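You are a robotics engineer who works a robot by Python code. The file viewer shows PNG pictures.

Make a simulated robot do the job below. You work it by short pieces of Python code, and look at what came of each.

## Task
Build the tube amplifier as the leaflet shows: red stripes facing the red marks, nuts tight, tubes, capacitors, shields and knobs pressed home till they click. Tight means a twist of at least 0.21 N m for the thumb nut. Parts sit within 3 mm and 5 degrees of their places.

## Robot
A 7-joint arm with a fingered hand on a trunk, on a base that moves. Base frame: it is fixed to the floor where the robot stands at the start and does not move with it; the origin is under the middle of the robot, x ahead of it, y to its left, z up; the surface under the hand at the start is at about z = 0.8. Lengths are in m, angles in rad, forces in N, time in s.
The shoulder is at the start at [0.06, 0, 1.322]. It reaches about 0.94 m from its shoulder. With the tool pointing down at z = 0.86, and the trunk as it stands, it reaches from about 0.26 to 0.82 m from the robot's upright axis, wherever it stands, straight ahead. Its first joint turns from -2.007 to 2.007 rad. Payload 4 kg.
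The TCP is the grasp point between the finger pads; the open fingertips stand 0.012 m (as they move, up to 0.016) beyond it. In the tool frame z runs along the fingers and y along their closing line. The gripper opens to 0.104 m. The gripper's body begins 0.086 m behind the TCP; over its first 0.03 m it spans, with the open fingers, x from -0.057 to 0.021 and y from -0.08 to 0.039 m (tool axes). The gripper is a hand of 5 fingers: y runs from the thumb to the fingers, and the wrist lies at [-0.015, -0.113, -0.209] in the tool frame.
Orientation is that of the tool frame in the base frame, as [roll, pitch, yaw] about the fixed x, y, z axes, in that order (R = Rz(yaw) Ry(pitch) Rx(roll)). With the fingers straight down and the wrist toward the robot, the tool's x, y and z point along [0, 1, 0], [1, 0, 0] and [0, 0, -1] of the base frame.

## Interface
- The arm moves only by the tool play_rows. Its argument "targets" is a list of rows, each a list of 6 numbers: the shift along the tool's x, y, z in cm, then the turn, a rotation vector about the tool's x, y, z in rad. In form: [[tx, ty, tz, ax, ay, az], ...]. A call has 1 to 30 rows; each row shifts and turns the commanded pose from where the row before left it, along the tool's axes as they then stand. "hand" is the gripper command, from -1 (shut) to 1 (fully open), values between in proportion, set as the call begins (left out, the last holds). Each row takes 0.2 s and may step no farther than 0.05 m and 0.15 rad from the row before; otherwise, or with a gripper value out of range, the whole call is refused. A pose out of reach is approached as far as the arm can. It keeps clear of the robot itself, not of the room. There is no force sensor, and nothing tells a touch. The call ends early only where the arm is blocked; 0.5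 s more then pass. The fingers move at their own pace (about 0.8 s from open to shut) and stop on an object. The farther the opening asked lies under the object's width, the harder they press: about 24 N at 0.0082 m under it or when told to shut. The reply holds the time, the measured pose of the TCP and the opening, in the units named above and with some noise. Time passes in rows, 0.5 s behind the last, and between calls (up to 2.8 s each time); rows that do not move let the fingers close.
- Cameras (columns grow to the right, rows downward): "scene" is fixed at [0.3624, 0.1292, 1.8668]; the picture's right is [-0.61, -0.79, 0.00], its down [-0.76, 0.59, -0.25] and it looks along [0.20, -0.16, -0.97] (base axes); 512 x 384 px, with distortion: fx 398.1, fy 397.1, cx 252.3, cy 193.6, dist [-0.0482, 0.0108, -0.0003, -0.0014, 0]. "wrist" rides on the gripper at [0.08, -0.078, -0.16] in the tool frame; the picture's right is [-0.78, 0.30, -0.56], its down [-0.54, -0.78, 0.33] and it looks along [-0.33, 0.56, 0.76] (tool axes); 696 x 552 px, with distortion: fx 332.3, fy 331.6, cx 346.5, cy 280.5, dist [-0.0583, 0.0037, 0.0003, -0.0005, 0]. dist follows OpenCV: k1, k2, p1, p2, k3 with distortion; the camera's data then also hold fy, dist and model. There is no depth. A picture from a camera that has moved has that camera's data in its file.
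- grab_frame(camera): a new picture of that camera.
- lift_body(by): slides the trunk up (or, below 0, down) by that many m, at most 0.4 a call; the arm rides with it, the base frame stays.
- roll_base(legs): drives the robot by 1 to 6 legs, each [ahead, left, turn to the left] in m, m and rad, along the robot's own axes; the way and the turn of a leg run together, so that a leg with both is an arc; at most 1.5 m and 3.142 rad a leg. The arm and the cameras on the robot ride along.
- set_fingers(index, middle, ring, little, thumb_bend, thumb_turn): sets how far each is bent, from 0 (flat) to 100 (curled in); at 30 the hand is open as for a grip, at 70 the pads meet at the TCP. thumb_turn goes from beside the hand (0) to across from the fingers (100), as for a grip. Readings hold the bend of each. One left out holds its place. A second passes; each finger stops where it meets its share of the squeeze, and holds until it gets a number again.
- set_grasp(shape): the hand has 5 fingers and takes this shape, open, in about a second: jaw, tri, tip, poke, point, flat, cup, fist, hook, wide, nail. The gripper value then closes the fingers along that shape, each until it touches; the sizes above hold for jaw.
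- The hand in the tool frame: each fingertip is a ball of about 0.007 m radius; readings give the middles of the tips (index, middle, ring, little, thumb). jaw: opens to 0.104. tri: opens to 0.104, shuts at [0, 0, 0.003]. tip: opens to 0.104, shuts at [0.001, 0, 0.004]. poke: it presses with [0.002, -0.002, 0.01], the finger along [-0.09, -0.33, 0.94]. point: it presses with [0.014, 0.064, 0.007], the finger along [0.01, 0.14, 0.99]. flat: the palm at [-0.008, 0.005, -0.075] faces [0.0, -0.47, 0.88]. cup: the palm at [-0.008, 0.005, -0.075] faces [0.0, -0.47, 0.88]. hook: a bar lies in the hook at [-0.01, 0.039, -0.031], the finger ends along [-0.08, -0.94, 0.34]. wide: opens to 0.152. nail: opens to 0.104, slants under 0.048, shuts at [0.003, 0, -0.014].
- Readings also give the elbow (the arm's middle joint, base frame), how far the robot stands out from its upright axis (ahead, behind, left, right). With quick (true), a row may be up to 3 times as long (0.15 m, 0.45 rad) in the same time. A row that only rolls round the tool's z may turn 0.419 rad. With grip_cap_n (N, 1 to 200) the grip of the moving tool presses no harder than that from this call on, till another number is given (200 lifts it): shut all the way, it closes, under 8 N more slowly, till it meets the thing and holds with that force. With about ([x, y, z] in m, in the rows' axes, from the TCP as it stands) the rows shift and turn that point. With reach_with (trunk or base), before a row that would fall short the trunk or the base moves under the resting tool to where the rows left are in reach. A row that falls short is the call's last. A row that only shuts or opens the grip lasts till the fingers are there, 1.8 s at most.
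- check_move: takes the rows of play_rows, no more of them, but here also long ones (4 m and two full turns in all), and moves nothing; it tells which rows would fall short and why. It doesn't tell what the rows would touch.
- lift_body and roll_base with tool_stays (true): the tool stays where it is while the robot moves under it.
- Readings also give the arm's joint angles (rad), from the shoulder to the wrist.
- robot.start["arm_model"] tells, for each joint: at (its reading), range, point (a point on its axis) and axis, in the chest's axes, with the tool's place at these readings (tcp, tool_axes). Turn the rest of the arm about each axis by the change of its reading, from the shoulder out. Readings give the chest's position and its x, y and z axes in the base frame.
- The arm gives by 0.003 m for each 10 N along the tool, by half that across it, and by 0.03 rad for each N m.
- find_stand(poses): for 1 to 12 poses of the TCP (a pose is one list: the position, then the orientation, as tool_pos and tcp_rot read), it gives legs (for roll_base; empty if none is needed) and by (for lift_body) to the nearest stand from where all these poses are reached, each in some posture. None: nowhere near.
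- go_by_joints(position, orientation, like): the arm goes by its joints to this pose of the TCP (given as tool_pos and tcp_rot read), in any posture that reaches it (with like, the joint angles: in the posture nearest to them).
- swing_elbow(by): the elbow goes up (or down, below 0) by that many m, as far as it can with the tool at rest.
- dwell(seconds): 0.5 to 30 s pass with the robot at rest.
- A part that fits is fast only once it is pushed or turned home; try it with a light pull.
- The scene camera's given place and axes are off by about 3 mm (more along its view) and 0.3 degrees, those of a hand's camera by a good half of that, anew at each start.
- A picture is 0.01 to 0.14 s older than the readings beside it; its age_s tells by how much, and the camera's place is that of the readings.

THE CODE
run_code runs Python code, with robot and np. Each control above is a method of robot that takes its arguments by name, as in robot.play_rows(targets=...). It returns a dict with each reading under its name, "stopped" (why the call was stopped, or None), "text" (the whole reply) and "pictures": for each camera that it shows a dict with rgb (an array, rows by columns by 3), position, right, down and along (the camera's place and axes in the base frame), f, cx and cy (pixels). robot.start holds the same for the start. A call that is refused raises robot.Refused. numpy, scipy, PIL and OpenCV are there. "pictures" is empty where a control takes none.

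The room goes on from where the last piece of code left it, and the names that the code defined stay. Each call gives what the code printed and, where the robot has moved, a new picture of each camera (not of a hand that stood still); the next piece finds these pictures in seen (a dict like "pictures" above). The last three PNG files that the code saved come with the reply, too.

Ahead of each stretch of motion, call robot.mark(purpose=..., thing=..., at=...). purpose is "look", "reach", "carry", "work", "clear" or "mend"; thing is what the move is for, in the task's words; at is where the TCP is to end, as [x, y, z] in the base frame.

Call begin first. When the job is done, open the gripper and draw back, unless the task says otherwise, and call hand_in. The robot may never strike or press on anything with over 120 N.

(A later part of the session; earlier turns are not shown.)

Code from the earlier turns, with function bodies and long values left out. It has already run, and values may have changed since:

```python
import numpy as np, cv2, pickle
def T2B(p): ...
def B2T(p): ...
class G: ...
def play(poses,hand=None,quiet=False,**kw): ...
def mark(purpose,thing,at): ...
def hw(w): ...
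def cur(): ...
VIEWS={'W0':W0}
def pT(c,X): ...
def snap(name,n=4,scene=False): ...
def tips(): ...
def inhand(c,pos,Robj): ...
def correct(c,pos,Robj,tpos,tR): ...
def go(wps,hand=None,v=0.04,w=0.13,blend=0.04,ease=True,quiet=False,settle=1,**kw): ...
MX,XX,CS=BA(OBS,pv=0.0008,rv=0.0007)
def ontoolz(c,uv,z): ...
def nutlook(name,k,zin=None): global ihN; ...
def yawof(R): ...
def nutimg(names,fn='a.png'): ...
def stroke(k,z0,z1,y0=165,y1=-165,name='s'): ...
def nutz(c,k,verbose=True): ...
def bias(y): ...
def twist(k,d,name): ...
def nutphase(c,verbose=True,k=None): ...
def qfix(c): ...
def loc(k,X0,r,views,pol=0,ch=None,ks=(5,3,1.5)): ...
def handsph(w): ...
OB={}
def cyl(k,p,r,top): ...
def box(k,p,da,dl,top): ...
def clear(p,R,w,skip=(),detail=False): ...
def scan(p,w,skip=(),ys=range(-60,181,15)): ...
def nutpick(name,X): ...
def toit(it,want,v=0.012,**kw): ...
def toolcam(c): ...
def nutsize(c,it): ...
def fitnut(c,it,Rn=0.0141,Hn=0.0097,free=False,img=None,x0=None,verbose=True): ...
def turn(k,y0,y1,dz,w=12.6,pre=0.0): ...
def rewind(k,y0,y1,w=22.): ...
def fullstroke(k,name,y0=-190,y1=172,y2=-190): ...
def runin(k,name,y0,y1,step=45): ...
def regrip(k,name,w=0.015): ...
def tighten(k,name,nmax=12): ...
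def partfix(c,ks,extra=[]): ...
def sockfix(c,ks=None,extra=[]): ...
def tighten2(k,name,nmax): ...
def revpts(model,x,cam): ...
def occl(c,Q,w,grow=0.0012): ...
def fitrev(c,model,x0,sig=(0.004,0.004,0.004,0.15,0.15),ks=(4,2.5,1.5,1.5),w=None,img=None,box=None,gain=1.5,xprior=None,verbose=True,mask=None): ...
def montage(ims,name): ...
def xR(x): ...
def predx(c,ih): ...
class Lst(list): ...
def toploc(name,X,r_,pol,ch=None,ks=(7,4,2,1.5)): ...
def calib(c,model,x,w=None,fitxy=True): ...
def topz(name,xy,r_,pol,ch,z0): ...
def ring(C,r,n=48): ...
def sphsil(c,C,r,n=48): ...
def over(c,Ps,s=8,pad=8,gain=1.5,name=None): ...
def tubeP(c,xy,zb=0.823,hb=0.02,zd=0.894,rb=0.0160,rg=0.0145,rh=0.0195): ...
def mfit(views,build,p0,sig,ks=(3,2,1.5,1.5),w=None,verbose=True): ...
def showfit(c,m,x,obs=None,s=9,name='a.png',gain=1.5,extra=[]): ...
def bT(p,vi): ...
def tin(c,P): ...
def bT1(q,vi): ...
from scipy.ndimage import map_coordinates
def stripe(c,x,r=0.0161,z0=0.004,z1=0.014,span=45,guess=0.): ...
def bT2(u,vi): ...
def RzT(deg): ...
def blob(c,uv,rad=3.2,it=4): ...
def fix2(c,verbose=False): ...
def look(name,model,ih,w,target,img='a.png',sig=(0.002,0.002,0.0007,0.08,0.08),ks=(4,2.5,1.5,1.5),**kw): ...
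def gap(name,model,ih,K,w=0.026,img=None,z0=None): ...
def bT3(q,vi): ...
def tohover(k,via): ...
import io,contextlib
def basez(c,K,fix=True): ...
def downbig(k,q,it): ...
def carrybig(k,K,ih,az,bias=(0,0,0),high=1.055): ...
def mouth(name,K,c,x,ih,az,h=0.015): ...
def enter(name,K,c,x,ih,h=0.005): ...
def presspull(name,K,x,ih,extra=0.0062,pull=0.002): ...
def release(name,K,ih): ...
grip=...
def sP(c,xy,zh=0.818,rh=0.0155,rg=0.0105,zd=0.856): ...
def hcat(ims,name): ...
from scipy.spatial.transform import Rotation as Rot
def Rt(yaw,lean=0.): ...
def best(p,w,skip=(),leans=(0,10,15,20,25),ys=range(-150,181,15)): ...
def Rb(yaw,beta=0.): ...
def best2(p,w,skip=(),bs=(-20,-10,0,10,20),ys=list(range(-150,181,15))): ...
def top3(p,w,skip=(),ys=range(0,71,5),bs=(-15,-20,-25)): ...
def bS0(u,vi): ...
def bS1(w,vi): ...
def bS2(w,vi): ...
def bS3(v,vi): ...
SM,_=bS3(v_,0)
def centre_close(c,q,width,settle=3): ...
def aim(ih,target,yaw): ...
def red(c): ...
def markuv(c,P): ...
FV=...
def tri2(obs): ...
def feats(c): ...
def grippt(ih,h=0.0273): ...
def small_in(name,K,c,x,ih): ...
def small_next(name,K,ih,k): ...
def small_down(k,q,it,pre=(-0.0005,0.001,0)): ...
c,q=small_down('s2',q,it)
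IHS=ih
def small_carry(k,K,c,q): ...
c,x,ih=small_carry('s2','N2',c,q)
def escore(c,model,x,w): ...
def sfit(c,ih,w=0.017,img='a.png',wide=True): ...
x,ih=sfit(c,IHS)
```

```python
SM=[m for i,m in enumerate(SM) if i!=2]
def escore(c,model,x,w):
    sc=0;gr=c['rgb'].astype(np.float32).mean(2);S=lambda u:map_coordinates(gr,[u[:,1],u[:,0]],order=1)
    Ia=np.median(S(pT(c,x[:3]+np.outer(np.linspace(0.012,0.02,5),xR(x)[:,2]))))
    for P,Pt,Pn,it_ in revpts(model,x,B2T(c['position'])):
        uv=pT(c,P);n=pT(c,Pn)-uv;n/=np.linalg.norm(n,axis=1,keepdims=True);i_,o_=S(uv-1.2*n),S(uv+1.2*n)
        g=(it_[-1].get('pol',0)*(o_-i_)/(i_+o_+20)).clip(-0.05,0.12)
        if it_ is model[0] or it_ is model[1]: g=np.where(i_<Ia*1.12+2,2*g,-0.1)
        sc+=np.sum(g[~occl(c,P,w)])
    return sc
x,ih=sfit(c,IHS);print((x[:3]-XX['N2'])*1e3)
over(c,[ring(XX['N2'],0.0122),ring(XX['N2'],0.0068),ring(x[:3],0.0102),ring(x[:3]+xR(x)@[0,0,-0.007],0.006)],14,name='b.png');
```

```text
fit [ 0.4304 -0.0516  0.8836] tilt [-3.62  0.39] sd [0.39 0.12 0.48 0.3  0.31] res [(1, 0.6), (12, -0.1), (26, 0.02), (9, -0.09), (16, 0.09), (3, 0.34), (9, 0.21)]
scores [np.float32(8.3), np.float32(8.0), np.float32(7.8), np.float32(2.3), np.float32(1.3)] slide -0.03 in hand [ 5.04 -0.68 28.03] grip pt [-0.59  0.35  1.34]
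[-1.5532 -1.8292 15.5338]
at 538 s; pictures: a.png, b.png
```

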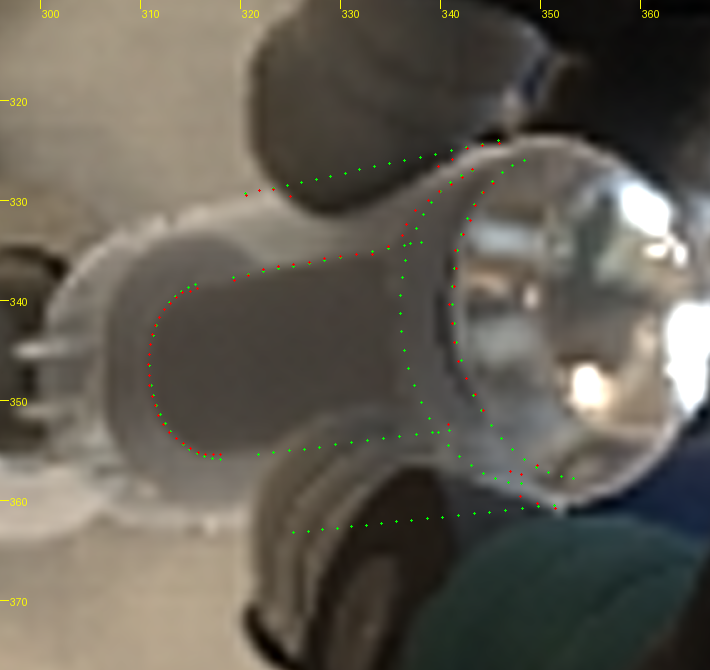

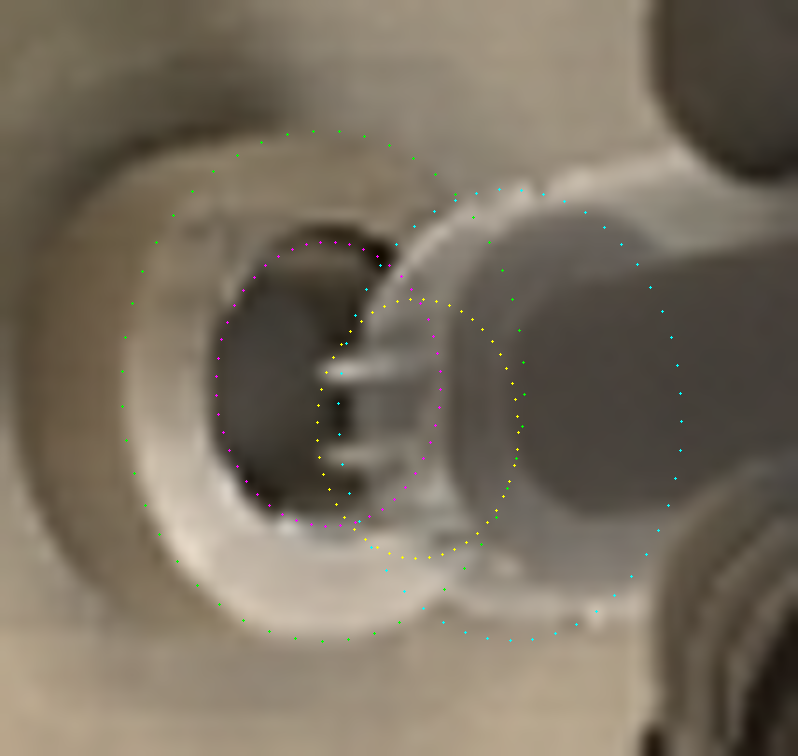

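```python
print(np.round(tips()*1e3,1) if tips() is not None else '', G.r['bend'])
def slook(name,ih,K,img='a.png',wide=False):
    with contextlib.redirect_stdout(io.StringIO()): c=fix2(snap(name,3))
    x,ih=sfit(c,ih,img=img,wide=wide);print('off target',np.round((x[:3]-XX[K])*1e3,2),'true-cmd',np.round((B2T(c['tool'][0])-cur())*1e3,2));return c,x,ih
p_,R_=correct(c,x[:3],xR(x),XX['N2']+[-0.0004,-0.0004,0.0095],np.eye(3))
go([(np.r_[p_[:2],p_[2]+0.4*(cur()[2]-p_[2])],R_),(p_,R_)],v=0.004,settle=1,blend=0.001,quiet=True)
c,x,ih=slook('s2m',ih,'N2')
over(c,[ring(XX['N2'],0.0122),ring(XX['N2'],0.0068),ring(x[:3],0.0102),ring(x[:3]+xR(x)@[0,0,-0.007],0.006)],14,name='b.png');
```

```text
[67.0, 64.0, 100.0, 100.0, 64.0, 100.0] [[0.0085, 0.0105, 0.003], [-0.0076, 0.0144, 0.0026], [-0.0015, -0.0126, 0.0026]]
 [67.0, 64.0, 100.0, 100.0, 64.0, 100.0]
fit [ 0.4322 -0.0497  0.8786] tilt [-0.63 -1.16] sd [0.4  0.13 0.47 0.28 0.29] res [(1, 0.67), (12, -0.05), (25, 0.03), (12, -0.12), (20, 0.04), (3, 0.64), (9, 0.23)]
scores [np.float32(8.8), np.float32(8.6)] slide -1.01 in hand [ 4.14 -0.89 27.95] grip pt [-0.84  0.04  1.13]
off target [ 0.17  0.11 10.51] true-cmd [-3.01 -0.45  1.97]
at 539 s; pictures: scene, wrist, a.png, b.png
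```

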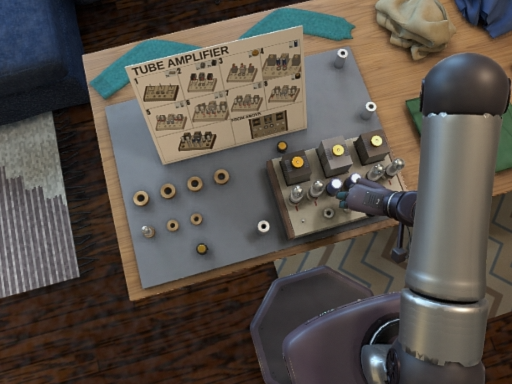

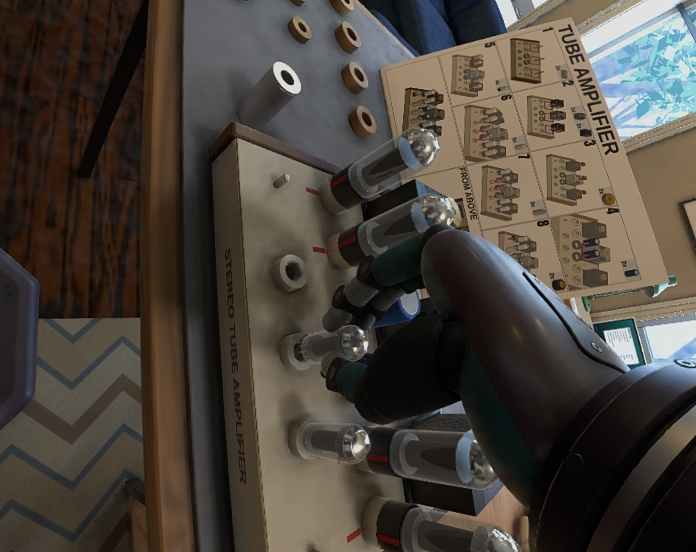

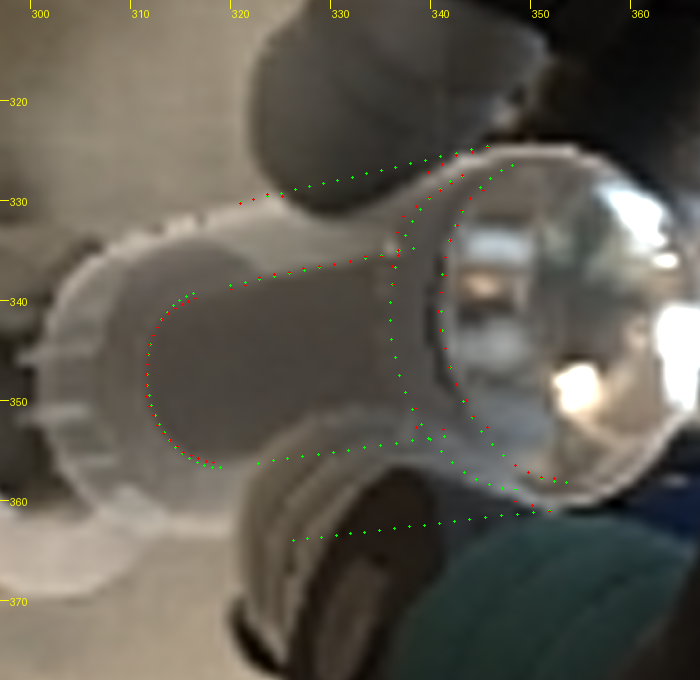

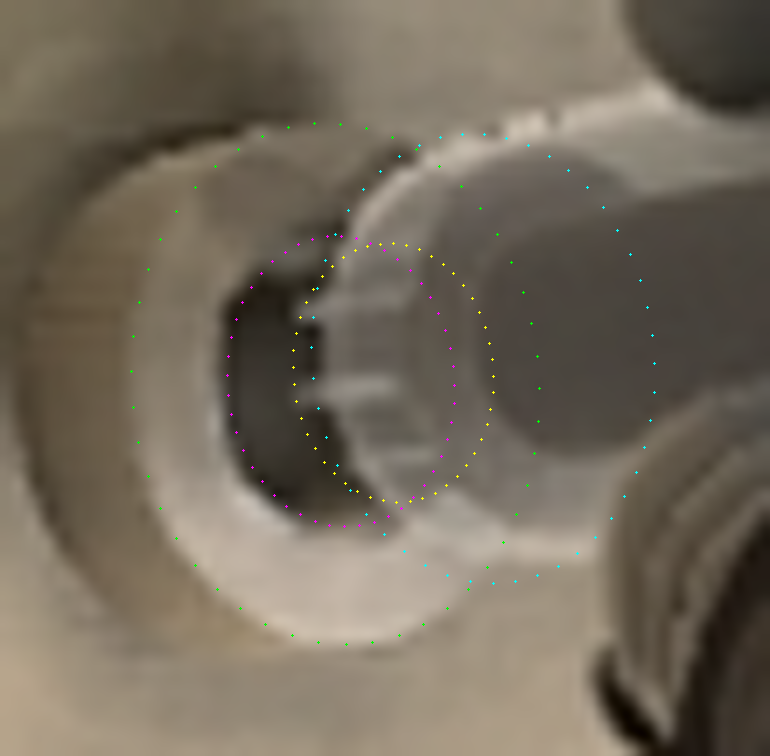

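```python
def slide(c,x,t):
    ray=x[:3]+xR(x)[:,2]*0.02-B2T(c['position']);ray/=np.linalg.norm(ray);x=x.copy();x[:3]+=ray*t;return x
x=fitrev(c,SM,slide(c,x,0.0028),sig=(0.002,0.002,0.0005,0.1,0.1),w=0.017,ks=(1.5,1.2));ih=inhand(c,x[:3],xR(x));print(ih[0]*1e3,grippt(ih),(x[:3]-XX['N2'])*1e3)
mark('work','small tube',np.r_[cur()[:2],0.895])
p_,R_=correct(c,x[:3],xR(x),XX['N2']+[0,0,0.0035],np.eye(3))
go([(np.r_[p_[:2],cur()[2]-0.0002],R_),(p_,R_)],v=0.003,settle=0,blend=0.0005,quiet=True)
c,x,ih=gap('s2e',SM,ih,XX['N2'],w=0.017,img='a.png');print(G.r['bend'])
over(c,[ring(XX['N2'],0.0122),ring(XX['N2'],0.0068),ring(x[:3],0.0102),ring(x[:3]+xR(x)@[0,0,-0.007],0.006)],14,name='b.png');
```

```text
fit [ 0.4338 -0.0495  0.8765] tilt [-0.54 -0.66] sd [0.4  0.13 0.47 0.28 0.3 ] res [(1, 0.52), (13, -0.02), (25, 0.05), (11, -0.15), (19, 0.01), (3, 0.39), (8, 0.06)]
[ 3.3112  0.0741 30.2976] [-1.8886  1.1154  3.5176] [1.8287 0.244  8.4245]
gap free 7.19 onaxis 10.03 off [ 2.35 -0.22] tilt [-0.9 -1.5] | cmd z 0.9000 tool z 0.9054 give 5.46 lat [-1.8 -0.4] inhand z 30.30
[67.0, 65.0, 100.0, 100.0, 64.0, 100.0]
at 540 s; pictures: scene, wrist, a.png, b.png
```

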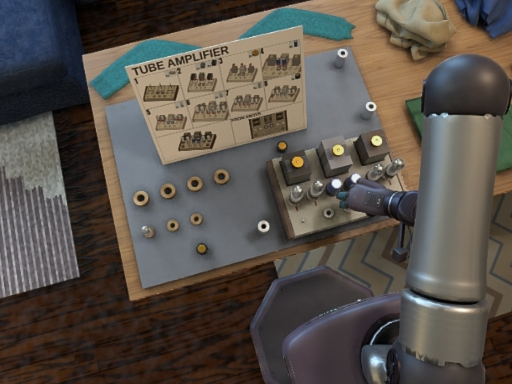

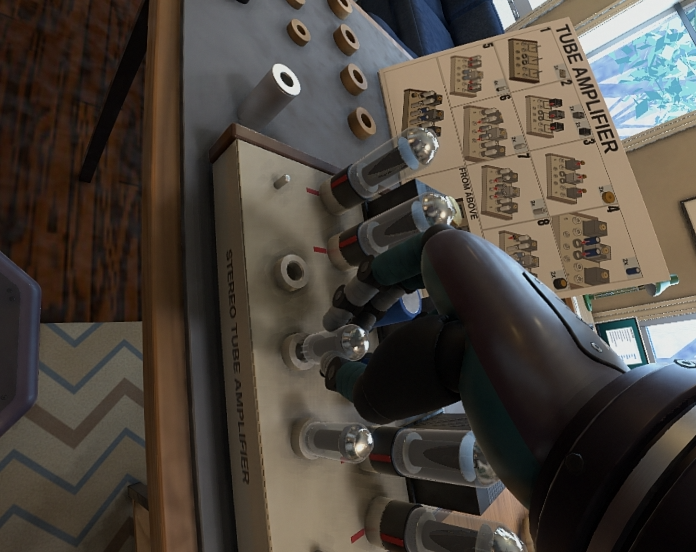

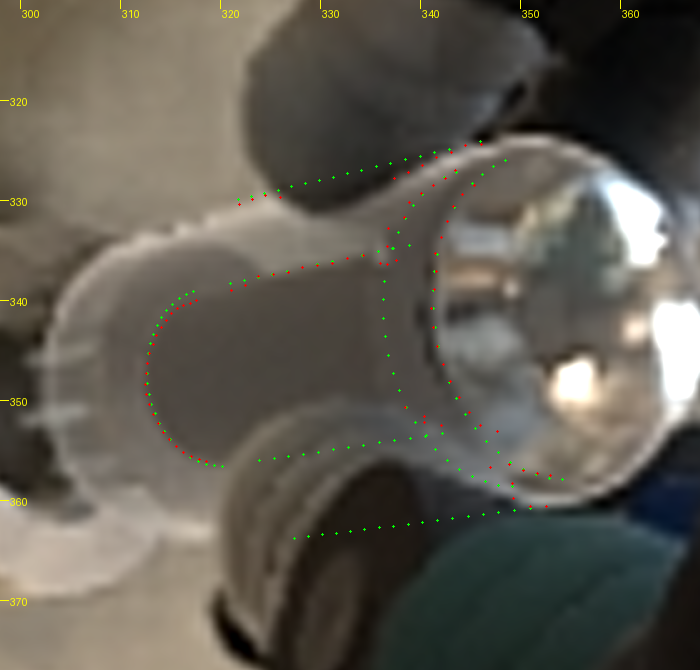

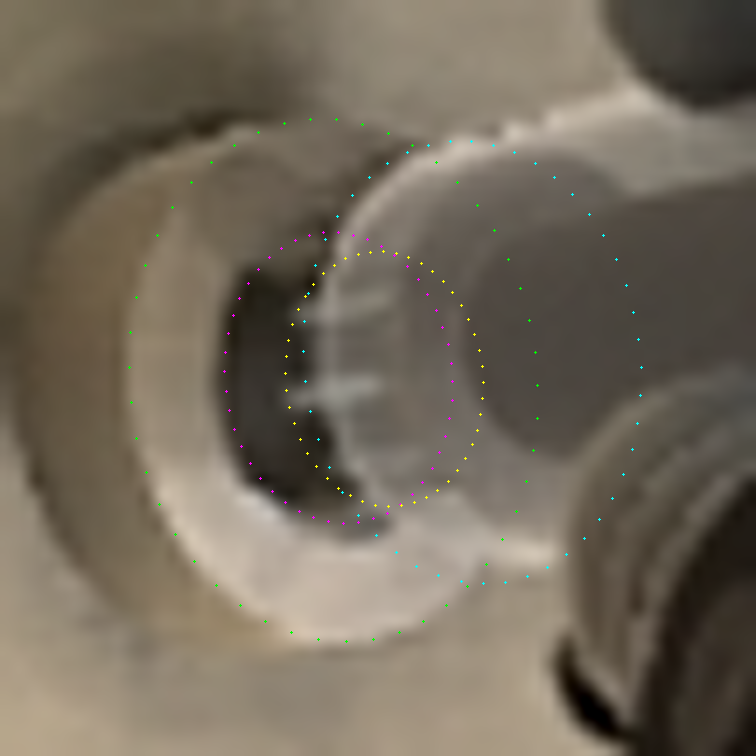

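```python
mark('mend','small tube',np.r_[XX['N2'][:2],0.906])
p0=cur()
p_,R_=correct(c,x[:3],xR(x),np.r_[XX['N2'][:2],x[2]],np.eye(3))
go([(p0+[0,0,0.005],None),(p_+[0,0,0.0055],R_)],v=0.004,settle=1,blend=0.0005,ease=False,quiet=True)
c,x,ih=look('s2m2',SM,ih,0.017,XX['N2'],sig=(0.002,0.002,0.0005,0.1,0.1),ks=(2,1.5,1.2));print(G.r['bend'])
```

```text
fix n 8 rms 0.04 true-cmd mm [-2.21 -1.53  0.74] [-0.16 -0.11  0.72]
N1 mO1 mO2 mO4
fit [ 0.4303 -0.0503  0.8759] tilt [0.56 0.03] sd [0.38 0.13 0.47 0.28 0.29] res [(1, 1.18), (12, -0.09), (26, 0.07), (11, -0.07), (21, 0.03), (2, 0.61), (10, 0.05)]
in hand [ 3.54  0.31 30.27] was [ 2.32  0.29 30.3 ] | off target mm [-1.69 -0.53  7.74]
[67.0, 65.0, 100.0, 100.0, 64.0, 100.0]
at 541 s; pictures: scene, wrist, a.png
```

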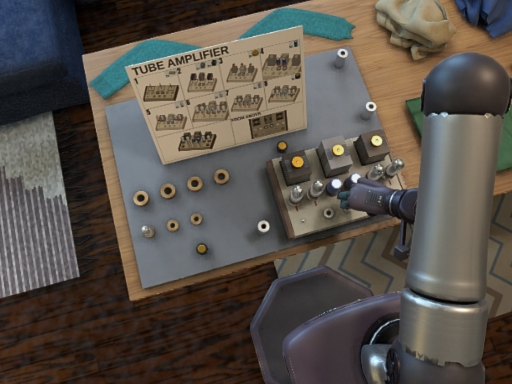

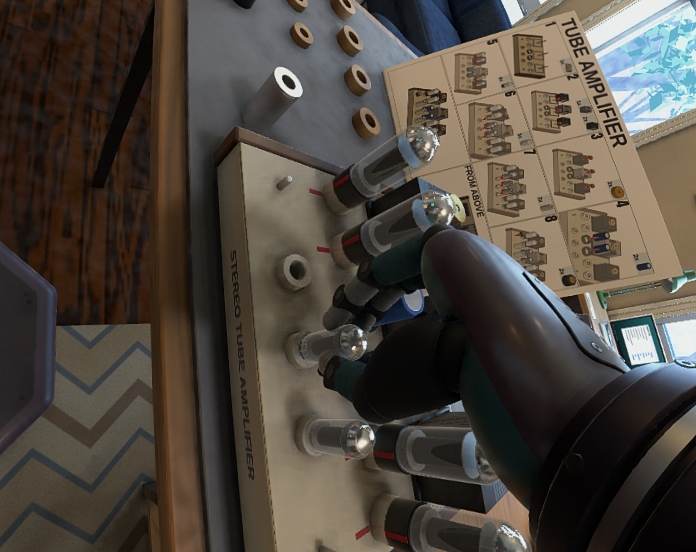

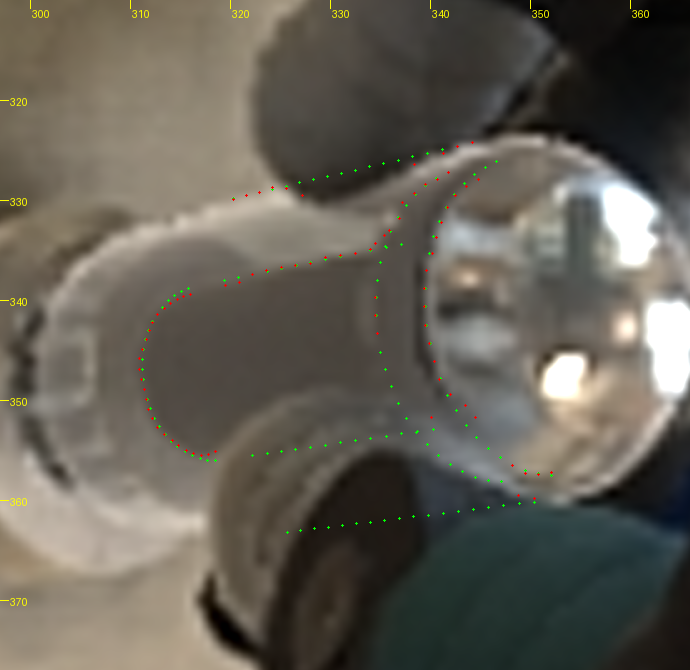

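```python
SL=dict(sig=(0.002,0.002,0.0005,0.1,0.1),ks=(2,1.5,1.2))
for i in range(2):
    e=(x[:3]-XX['N2'])
    if np.linalg.norm(e[:2])<0.0009: break
    go([(cur()-np.r_[e[:2]*0.9,0],None)],v=0.004,settle=0,ease=False,quiet=True)
    c,x,ih=look('s2m3',SM,ih,0.017,XX['N2'],**SL)
e=(x[:3]-XX['N2'])
if np.linalg.norm(e[:2])<0.0009:
    mark('work','small tube',np.r_[cur()[:2],0.895])
    go([(cur()-np.r_[e[:2]*0.5,e[2]-0.003],None)],v=0.003,settle=0,ease=False,quiet=True)
    c,x,ih=gap('s2e2',SM,ih,XX['N2'],w=0.017,img='a.png');print(G.r['bend'])
```

```text
fix n 6 rms 0.07 true-cmd mm [-3.32 -1.19  1.24] [-0.21  0.13  0.58]
N1 mO1 mO2
fit [ 0.4307 -0.0495  0.8763] tilt [0.57 0.27] sd [0.37 0.13 0.47 0.27 0.29] res [(1, 1.13), (12, -0.09), (26, 0.1), (11, -0.07), (21, -0.02), (2, 0.7), (10, 0.07)]
in hand [ 3.52  0.36 30.35] was [ 3.54  0.31 30.27] | off target mm [-1.34  0.28  8.16]
fix n 6 rms 0.1 true-cmd mm [-2.71 -0.8   2.2 ] [-0.28  0.05  0.64]
N1 mO1 mO2
fit [ 0.4325 -0.0494  0.8771] tilt [0.58 0.24] sd [0.37 0.13 0.47 0.28 0.29] res [(1, 1.18), (12, -0.05), (26, 0.07), (11, -0.04), (21, 0.01), (2, 0.68), (9, 0.09)]
in hand [ 3.53  0.41 30.44] was [ 3.52  0.36 30.35] | off target mm [0.55 0.43 9.03]
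gap free 1.84 onaxis 1.73 off [-0.06 -0.04] tilt [0.  1.4] | cmd z 0.8995 tool z 0.9010 give 1.50 lat [-2.6 -0.9] inhand z 30.87
[67.0, 65.0, 100.0, 100.0, 64.0, 100.0]
at 543 s; pictures: scene, wrist, a.png
```

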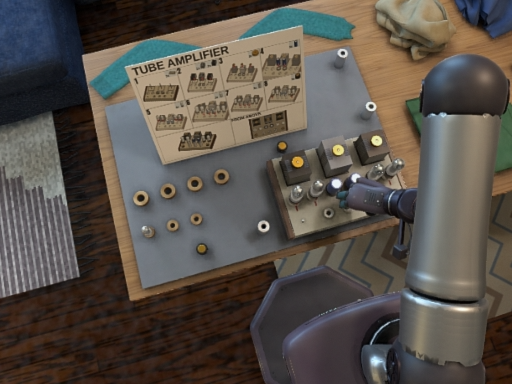

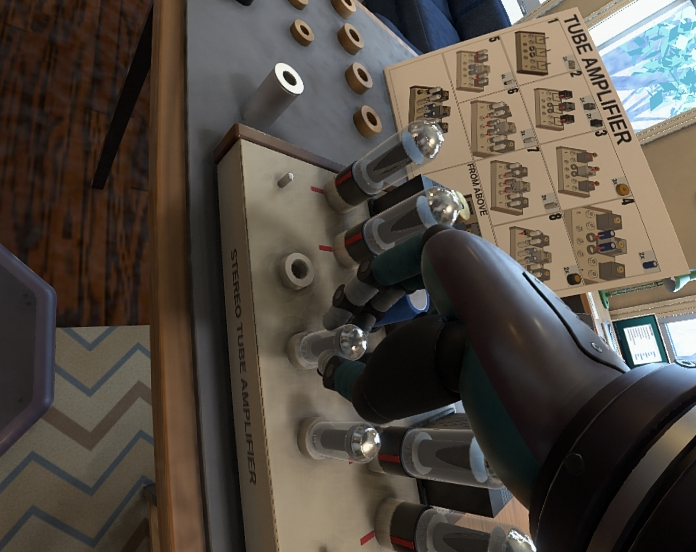

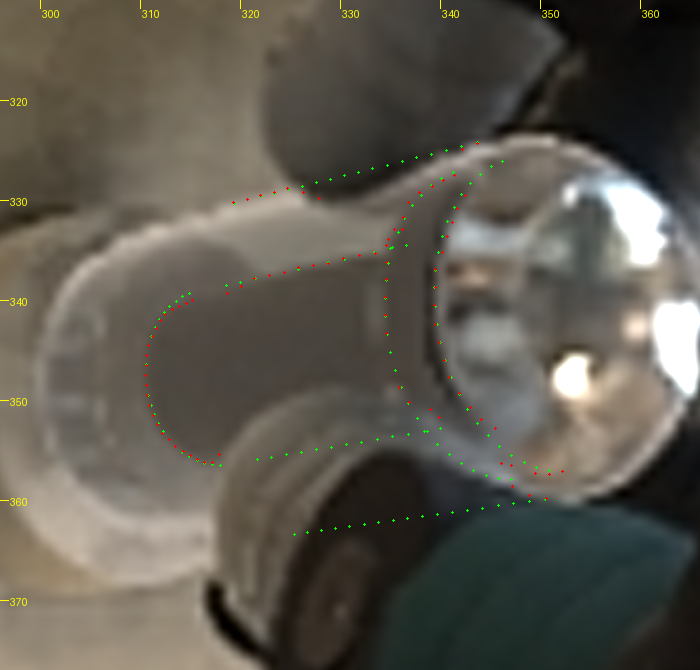

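```python
def small_press(name,K,x,ih,extra=0.0052,pull=0.0022,g=None):
    g=(x[2]-XX[K][2]) if g is None else g
    go([(cur()+[0,0,-g-extra],None)],v=0.004,settle=0,ease=False,quiet=True)
    c,x,ih=gap(name+'p',SM,ih,XX[K],w=0.017,img='a.png')
    tz=B2T(c['tool'][0])[2]
    go([(np.r_[cur()[:2],tz+pull],None)],v=0.005,settle=0,ease=False,quiet=True)
    c,x,ih=gap(name+'u',SM,ih,XX[K],w=0.017,img='b.png');print(G.r['bend']);return c,x,ih
c,x,ih=small_press('s2','N2',x,ih,pull=0.002)
```

```text
gap free -0.26 onaxis -0.21 off [ 0.07 -0.18] tilt [-0.6  0.4] | cmd z 0.8925 tool z 0.8987 give 6.26 lat [-3.4 -0.3] inhand z 30.87
gap free 0.92 onaxis -0.05 off [-0.68 -0.18] tilt [-0.4  0. ] | cmd z 0.9007 tool z 0.9001 give -0.58 lat [-3.4 -0.5] inhand z 30.98
[66.0, 65.0, 100.0, 100.0, 64.0, 100.0]
at 544 s; pictures: scene, wrist, a.png, b.png
```

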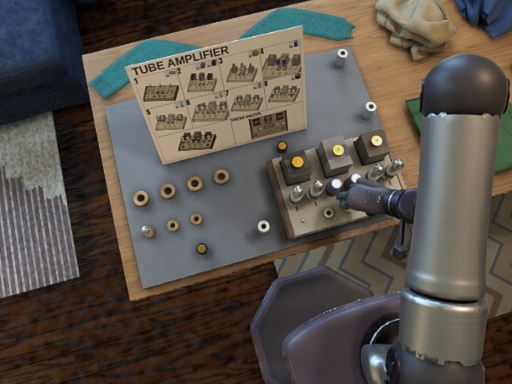

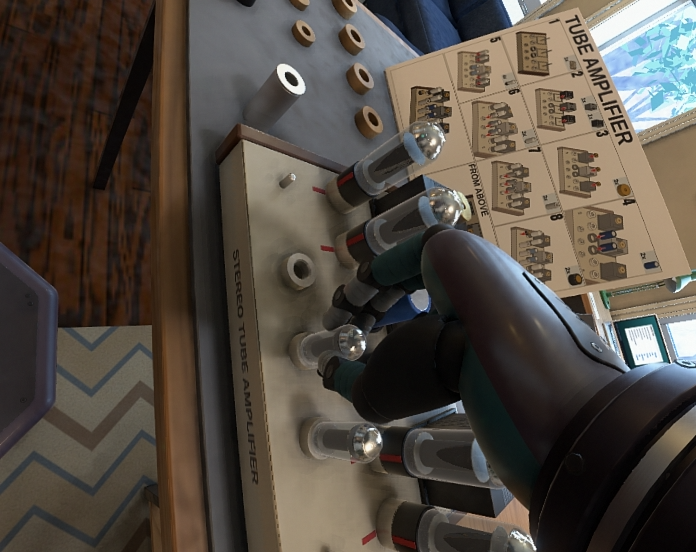

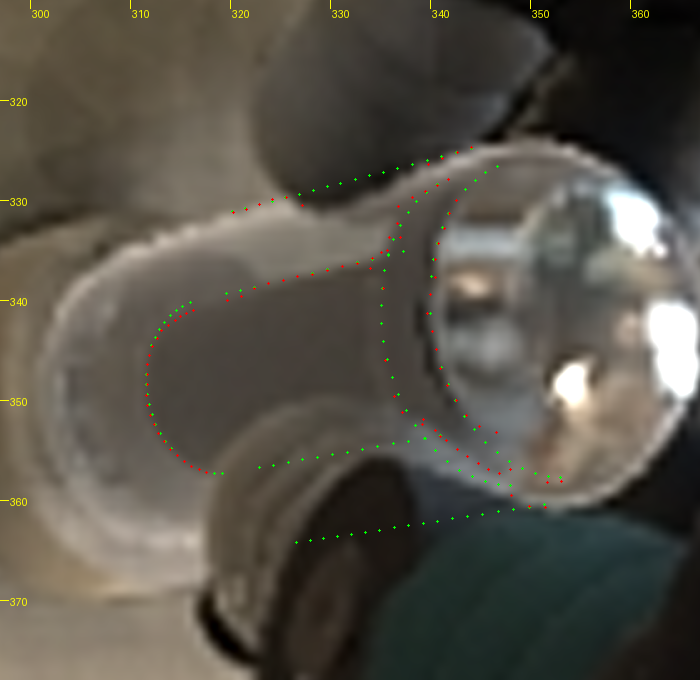

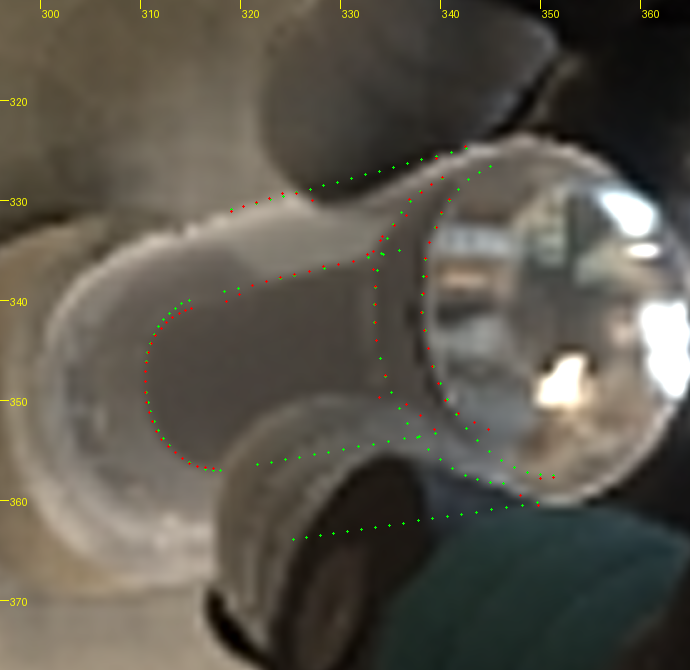

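```python
cyl('SN2',XX['N2'],0.0105,0.914);G.socks=['N1']
q,it=small_next('s2','N2',ih,'s1')
with contextlib.redirect_stdout(io.StringIO()):
    G.socks=['N1','N2'];FV['s3u']=fix2(VIEWS['s3u']);G.socks=['N1']
KG={'K1':np.array([0.433,0.075]),'K2':np.array([0.431,-0.175])}
def kP(k,zt=0.872): return [ring(np.r_[KG[k],0.859],0.003,16),ring(np.r_[KG[k],zt],0.003,16)]
hcat([over(FV[n],kP('K1'),12,pad=7) for n in ('cb9','p5','s3u')],'b.png')
hcat([over(FV[n],kP('K2'),12,pad=7) for n in ('ca11','P2u','s3u')],'c.png')
```

```text
t 545.6 cmd [ 0.433  -0.0491  0.9007] err mm [-2.77  0.38  1.37] deg [0.17 0.02 0.62] w 0.0339 q [ 0.35  1.24 -0.35  2.06 -1.25 -1.06 -0.28] stop None
gap free 3.11 onaxis 0.02 off [-2.23 -0.5 ] tilt [-0.3 -0.5] | cmd z 0.9007 tool z 0.9030 give 2.33 lat [-3.1 -0.9] inhand z 31.39
t 549.7 cmd [0.5267 0.4694 0.88  ] err mm [-3.36 -1.97  1.65] deg [0.2  0.1  0.26] w 0.0339 q [-1.    1.34  0.04  1.28  1.77 -0.69 -1.32] stop None
res [(26, -0.01, 0.14), (26, -0.06, 0.1), (16, 0.08, 0.1), (16, 0.17, 0.28)]
[0.5244 0.47   0.0016] [13.628   1.7447 31.3209]
at 550 s; pictures: scene, wrist, a.png, b.png, c.png
```

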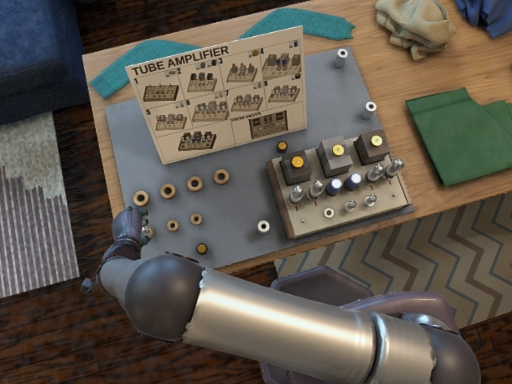

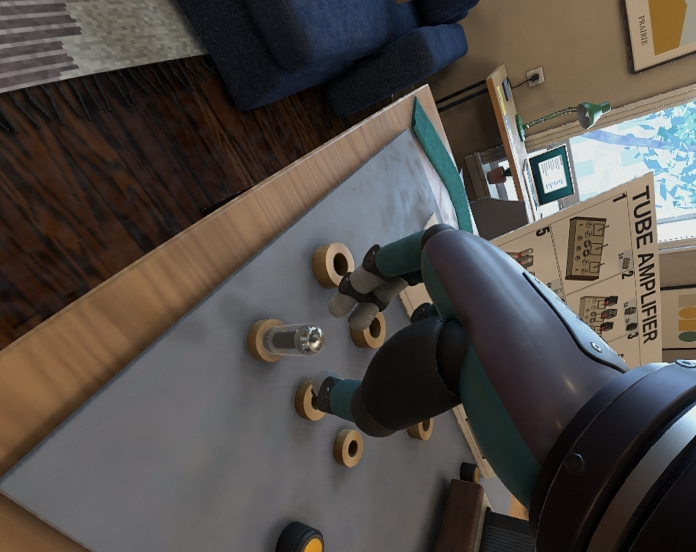

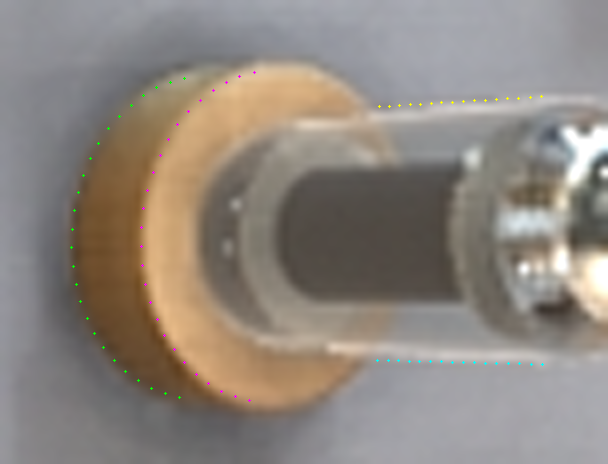

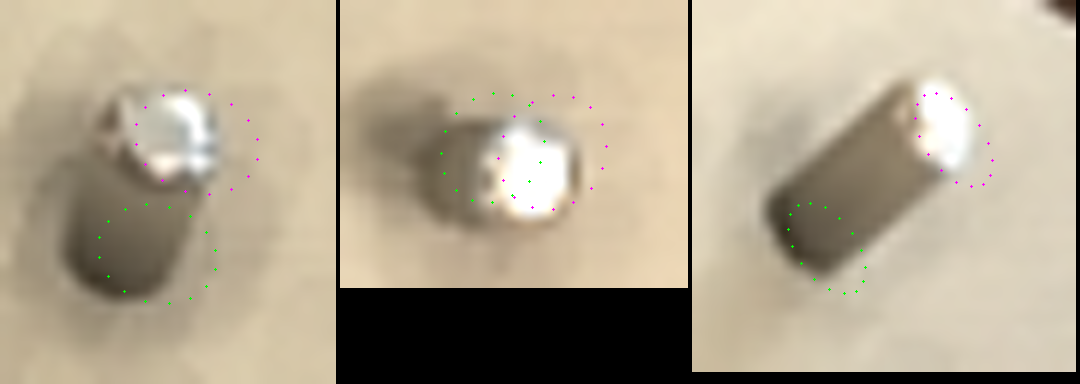

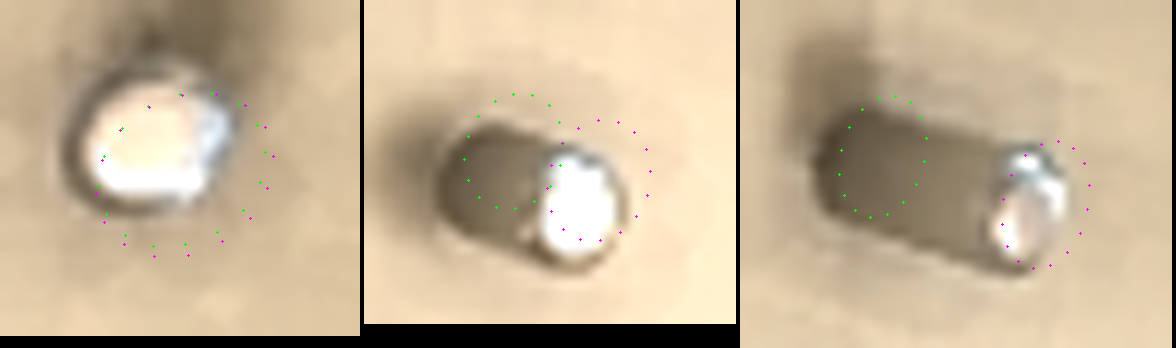

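```python
WANT=np.array([0.0005,0.0012,0.0035])
c,q=small_down('s1',q,it,pre=(0,0.0005,0.0005))
```

```text
t 551.3 cmd [0.526  0.4723 0.8498] err mm [-5.35 -1.52  0.96] deg [0.2  0.02 0.23] w 0.0339 q [-1.01  1.43  0.04  1.21  1.76 -0.69 -1.31] stop None
res [(26, 0.01, 0.19), (26, -0.16, 0.17), (16, 0.1, 0.12), (16, 0.25, 0.26)]
[0.5232 0.4698 0.0014] [-0.3205  2.2732  3.7428]
fit [0.5232 0.4698 0.82  ] tilt [0.26 0.09] sd [0.21 0.21 0.27 0.24 0.26] res [(13, -0.02), (13, -0.09), (26, 0.01), (26, -0.09), (17, 0.13), (18, 0.09), (18, 0.12)]
at 551 s; pictures: scene, wrist, a.png
```

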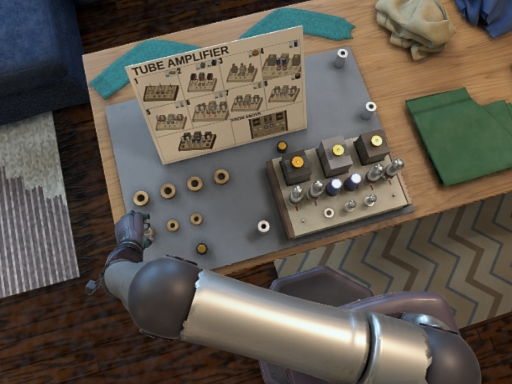

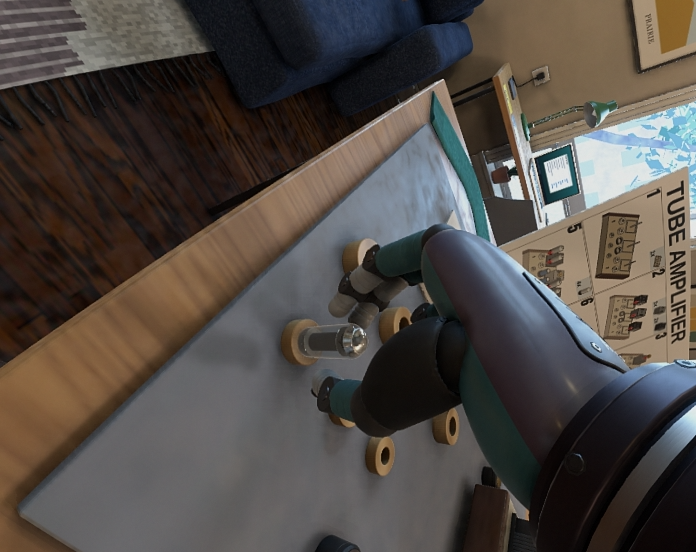

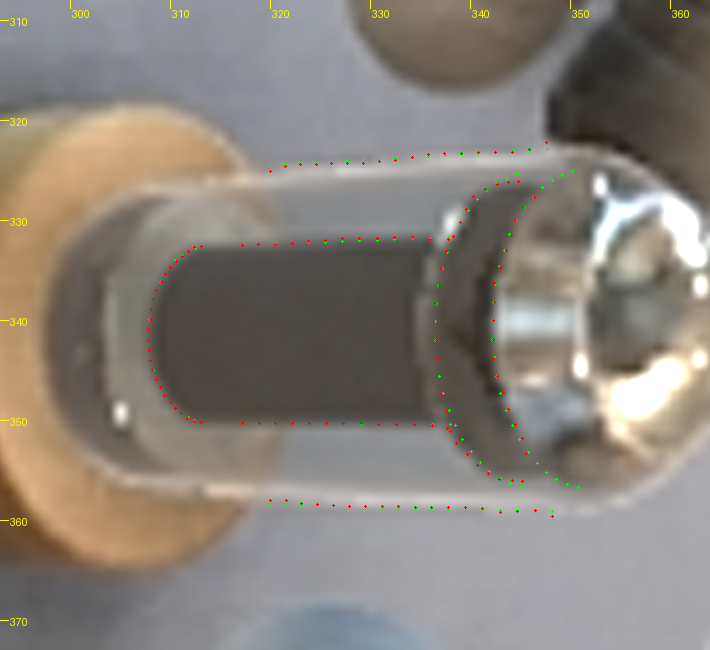

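```python
k='s1';K='N1'
d=tin(c,[q[0],q[1],q[2]+0.846])-WANT
play([(G.p+G.R@d,G.R.copy())],quiet=True)
c=snap('s1g2',3);q=mfit([c],bS2,q,[.003,.003,.0007],w=[0.032]);print(tin(c,[q[0],q[1],q[2]+0.846])*1e3)
ih0=inhand(c,np.r_[q[:2],0.8187+q[2]],np.eye(3));print('bottom in hand',ih0[0]*1e3)
grip(hw(0.009));tips();del OB[k]
mark('carry','small tube',np.r_[XX[K][:2],0.899])
ih=IHS
p_,R_=aim(ih,XX[K]+[0.0025,0.001,0.0125],55);p0=cur()
print([round(clear(p_+[0,0,dz],R_,0.02)[0]*1e3) for dz in (-0.012,0,0.02,0.04,0.06)])
wps=[(p0+[0,0,0.03],G.R.copy()),(np.r_[p0[0]-0.015,p0[1]-0.03,0.95],G.R.copy()),(np.r_[0.43,0.17,0.995],Rb(42,-18)),(np.r_[p_[0]-0.010,p_[1]+0.01,0.99],R_),(p_+[-0.002,0,0.04],R_),(p_,R_)]
go(wps,settle=2,blend=0.02)
c,x,ih=slook('s1s',IHS,'N1',wide=True);tips();c=fix2(VIEWS['s1s'])
```

```text
res [(26, 0.01, 0.16), (26, -0.09, 0.13), (16, 0.13, 0.16), (16, 0.23, 0.24)]
[-0.0745  1.985   3.3211]
bottom in hand [ 9.1714  1.9653 29.0077]
t 553.8 cmd [0.5273 0.4717 0.8499] err mm [-3.62 -0.39  1.94] deg [0.25 0.12 0.39] w 0.0146 q [-1.01  1.43  0.04  1.21  1.76 -0.69 -1.31] stop None
[65.0, 65.0, 100.0, 100.0, 64.0, 100.0] [[0.0088, 0.0125, 0.0044], [-0.0093, 0.0139, 0.004], [0.001, -0.0138, 0.0017]]
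[6, 7, 12, 13, 19]
t 558.6 cmd [0.4345 0.0074 0.9107] err mm [-1.22 -1.35  2.93] deg [-0.03 -0.01  0.37] w 0.0153 q [ 0.11  1.23 -0.33  2.21 -0.92 -1.09 -0.41] stop None
fit [0.4328 0.0058 0.8842] tilt [-0.5  -0.41] sd [0.39 0.12 0.47 0.28 0.29] res [(1, 0.34), (12, -0.05), (26, 0.02), (11, -0.07), (17, 0.07), (1, 0.02), (11, 0.06)]
scores [np.float32(7.9), np.float32(7.7), np.float32(7.6), np.float32(6.4), np.float32(1.6)] slide 0.05 in hand [ 5.64  0.62 28.11] grip pt [-0.51  0.17  1.51]
off target [ 0.34  0.57 16.14] true-cmd [-2.68 -1.01  2.17]
[66.0, 66.0, 100.0, 100.0, 64.0, 100.0] [[0.0084, 0.0133, 0.0029], [-0.0107, 0.013, 0.0023], [-0.0013, -0.0134, 0.0021]]
fix n 6 rms 0.07 true-cmd mm [-2.68 -1.01  2.17] [-0.04  0.06  0.43]
C2 mO1 mO2
at 559 s; pictures: scene, wrist, a.png
```

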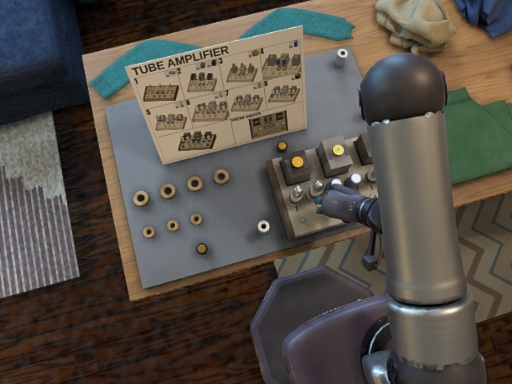

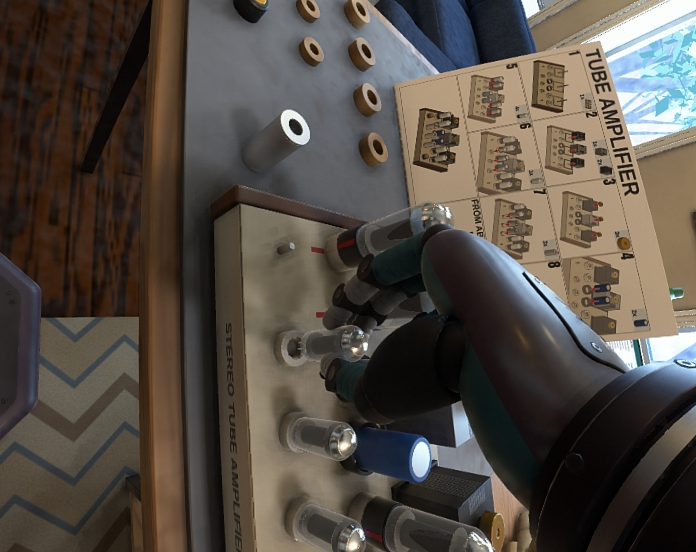

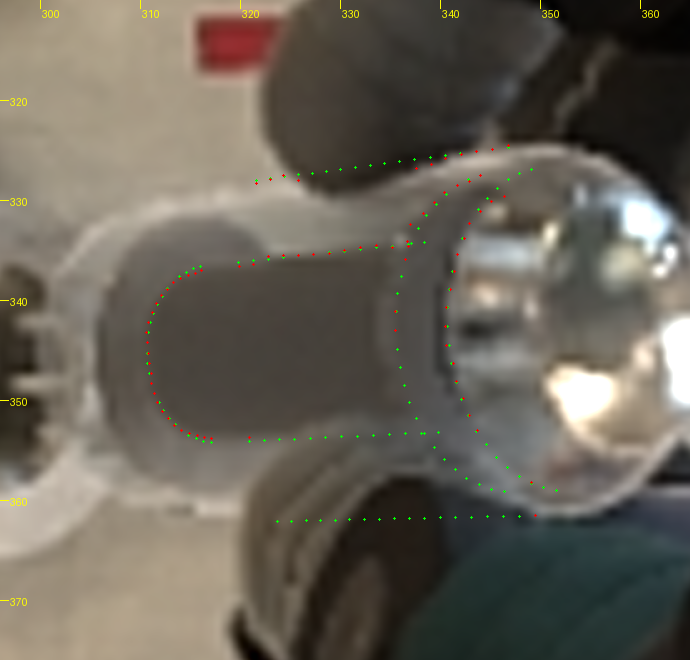

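```python
def bK(u,vi): return [('near',0.0,u[2],{'pol':1,'g':2}),('sil',0.001,0.0095,u[2],{'pol':1,'g':2})],np.array([u[0],u[1],0.8593+u[3],0,0])
KK={}
for k,g,ns in (('K1',(0.4311,0.0752),('cb4','cb9','s3u','P2s','P2u','P1u','ca4')),('K2',(0.4290,-0.1748),('P2u','P2s','s3u','P1s','P1u'))):
    u_=mfit([FV[n] for n in ns],bK,[*g,0.003,0],[.001,.001,.0003,.0003],ks=(2,1.5,1.2),verbose=False);KK[k]=np.r_[u_[:2],0.8593];print(k,np.round(u_*1e3,2),np.round(mfit.sd*1e3,2))
KR=u_[2]
def objuv(c,model,X,w=None,ks=(3,2,1.5)):
    """picture position of a known upright thing (fit across the line of sight)"""
    d=X-B2T(c['position']);d/=np.linalg.norm(d);e1=np.cross(d,[0,0,1.]);e1/=np.linalg.norm(e1);e2=np.cross(d,e1)
    v=mfit([c],lambda v,vi:(model,np.r_[X+v[0]*e1+v[1]*e2,0,0]),[0,0],[.003,.003],ks=ks,w=[w],verbose=False)
    n=sum(o[2].sum() for o in mfit.obs[0]);return pT(c,X+v[0]*e1+v[1]*e2)[0],n,mfit.sd
G.shafts=['K1','K2']
_feats1=feats
def feats(c):
    fe,nm=_feats1(c)
    for k in G.shafts:
        uv0=pT(c,KK[k])[0]
        if not(25<uv0[0]<670 and 25<uv0[1]<527): continue
        uv,n,sd=objuv(c,bK([0,0,KR,0],0)[0],KK[k],w=0.025)
        if n>28 and np.linalg.norm(uv-uv0)<4: fe+=[(KK[k],uv)]*2;nm+=[k]*2
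    return fe,nm
c=fix2(VIEWS['s1s'],True)
x=fitrev(c,SM,slide(c,predx(c,ih),0.002),sig=(0.002,0.002,0.0005,0.1,0.1),w=0.017,ks=(1.5,1.2));ih=inhand(c,x[:3],xR(x));print(ih[0]*1e3,grippt(ih),(x[:3]-XX['N1'])*1e3)
over(c,[ring(XX['N1'],0.0122),ring(XX['N1'],0.0068),ring(x[:3],0.0102),ring(x[:3]+xR(x)@[0,0,-0.007],0.006)],14,name='b.png');
```

```text
K1 [431.08  75.22   2.94  -0.09] [0.02 0.05 0.02 0.07]
K2 [ 428.85 -174.66    3.01    0.19] [0.03 0.03 0.02 0.09]
fix n 8 rms 0.06 true-cmd mm [-2.72 -0.98  2.2 ] [-0.04  0.06  0.42]
{'C2': (np.float64(0.0), np.float64(-0.03)), 'mO1': (np.float64(0.03), np.float64(-0.04)), 'mO2': (np.float64(-0.02), np.float64(0.16)), 'K1': (np.float64(-0.02), np.float64(-0.03))}
fit [0.4339 0.0058 0.8828] tilt [-0.55 -0.01] sd [0.39 0.12 0.48 0.29 0.3 ] res [(1, 0.21), (12, -0.07), (26, 0.04), (11, -0.07), (16, 0.09), (1, -0.22), (10, -0.02)]
[ 5.0563  1.2705 29.7475] [-1.2383  0.947   3.1851] [ 1.4465  0.5675 14.6965]
at 559 s; pictures: b.png
```

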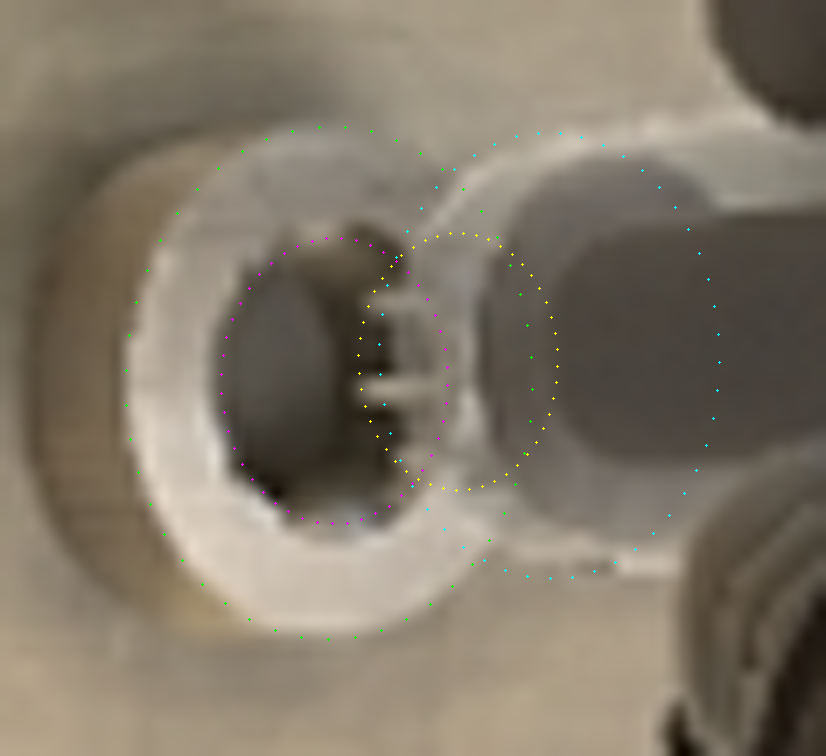

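```python
K='N1'
p_,R_=correct(c,x[:3],xR(x),XX[K]+[-0.0004,0,0.0088],np.eye(3))
go([(np.r_[p_[:2],p_[2]+0.4*(cur()[2]-p_[2])],R_),(p_,R_)],v=0.004,settle=1,blend=0.001,quiet=True)
c,x,ih=look('s1m',SM,ih,0.017,XX[K],**SL)
e=(x[:3]-XX[K])
if np.linalg.norm(e[:2])>0.0009:
    go([(cur()-np.r_[e[:2],0],None)],v=0.004,settle=0,ease=False,quiet=True)
    c,x,ih=look('s1m2',SM,ih,0.017,XX[K],**SL);e=(x[:3]-XX[K])
if np.linalg.norm(e[:2])<0.0009:
    mark('work','small tube',np.r_[cur()[:2],0.895])
    go([(cur()-np.r_[e[:2]*0.7,e[2]-0.0035],None)],v=0.003,settle=0,ease=False,quiet=True)
    c,x,ih=gap('s1e',SM,ih,XX[K],w=0.017,img='a.png');print(G.r['bend'])
```

```text
fix n 6 rms 0.03 true-cmd mm [-3.24 -1.29  1.19] [-0.17  0.04  0.39]
C2 mO1 K1
fit [0.4314 0.0048 0.8759] tilt [-0.23  0.  ] sd [0.39 0.12 0.47 0.28 0.31] res [(2, 0.73), (12, -0.16), (26, -0.01), (8, -0.33), (19, 0.09), (1, -0.28), (10, 0.07)]
in hand [ 5.14  1.13 29.7 ] was [ 5.06  1.27 29.75] | off target mm [-1.07 -0.42  7.83]
fix n 6 rms 0.04 true-cmd mm [-3.65 -1.48  0.8 ] [-0.19 -0.01  0.39]
C2 mO1 K1
fit [0.4319 0.004  0.8756] tilt [-1.15 -0.23] sd [0.39 0.12 0.47 0.29 0.3 ] res [(12, -0.09), (26, 0.02), (13, 0.01), (17, -0.01), (1, -0.42), (10, 0.06)]
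in hand [ 4.68  0.23 29.78] was [ 5.14  1.13 29.7 ] | off target mm [-0.51 -1.22  7.48]
at 560 s; pictures: scene, wrist, a.png
```

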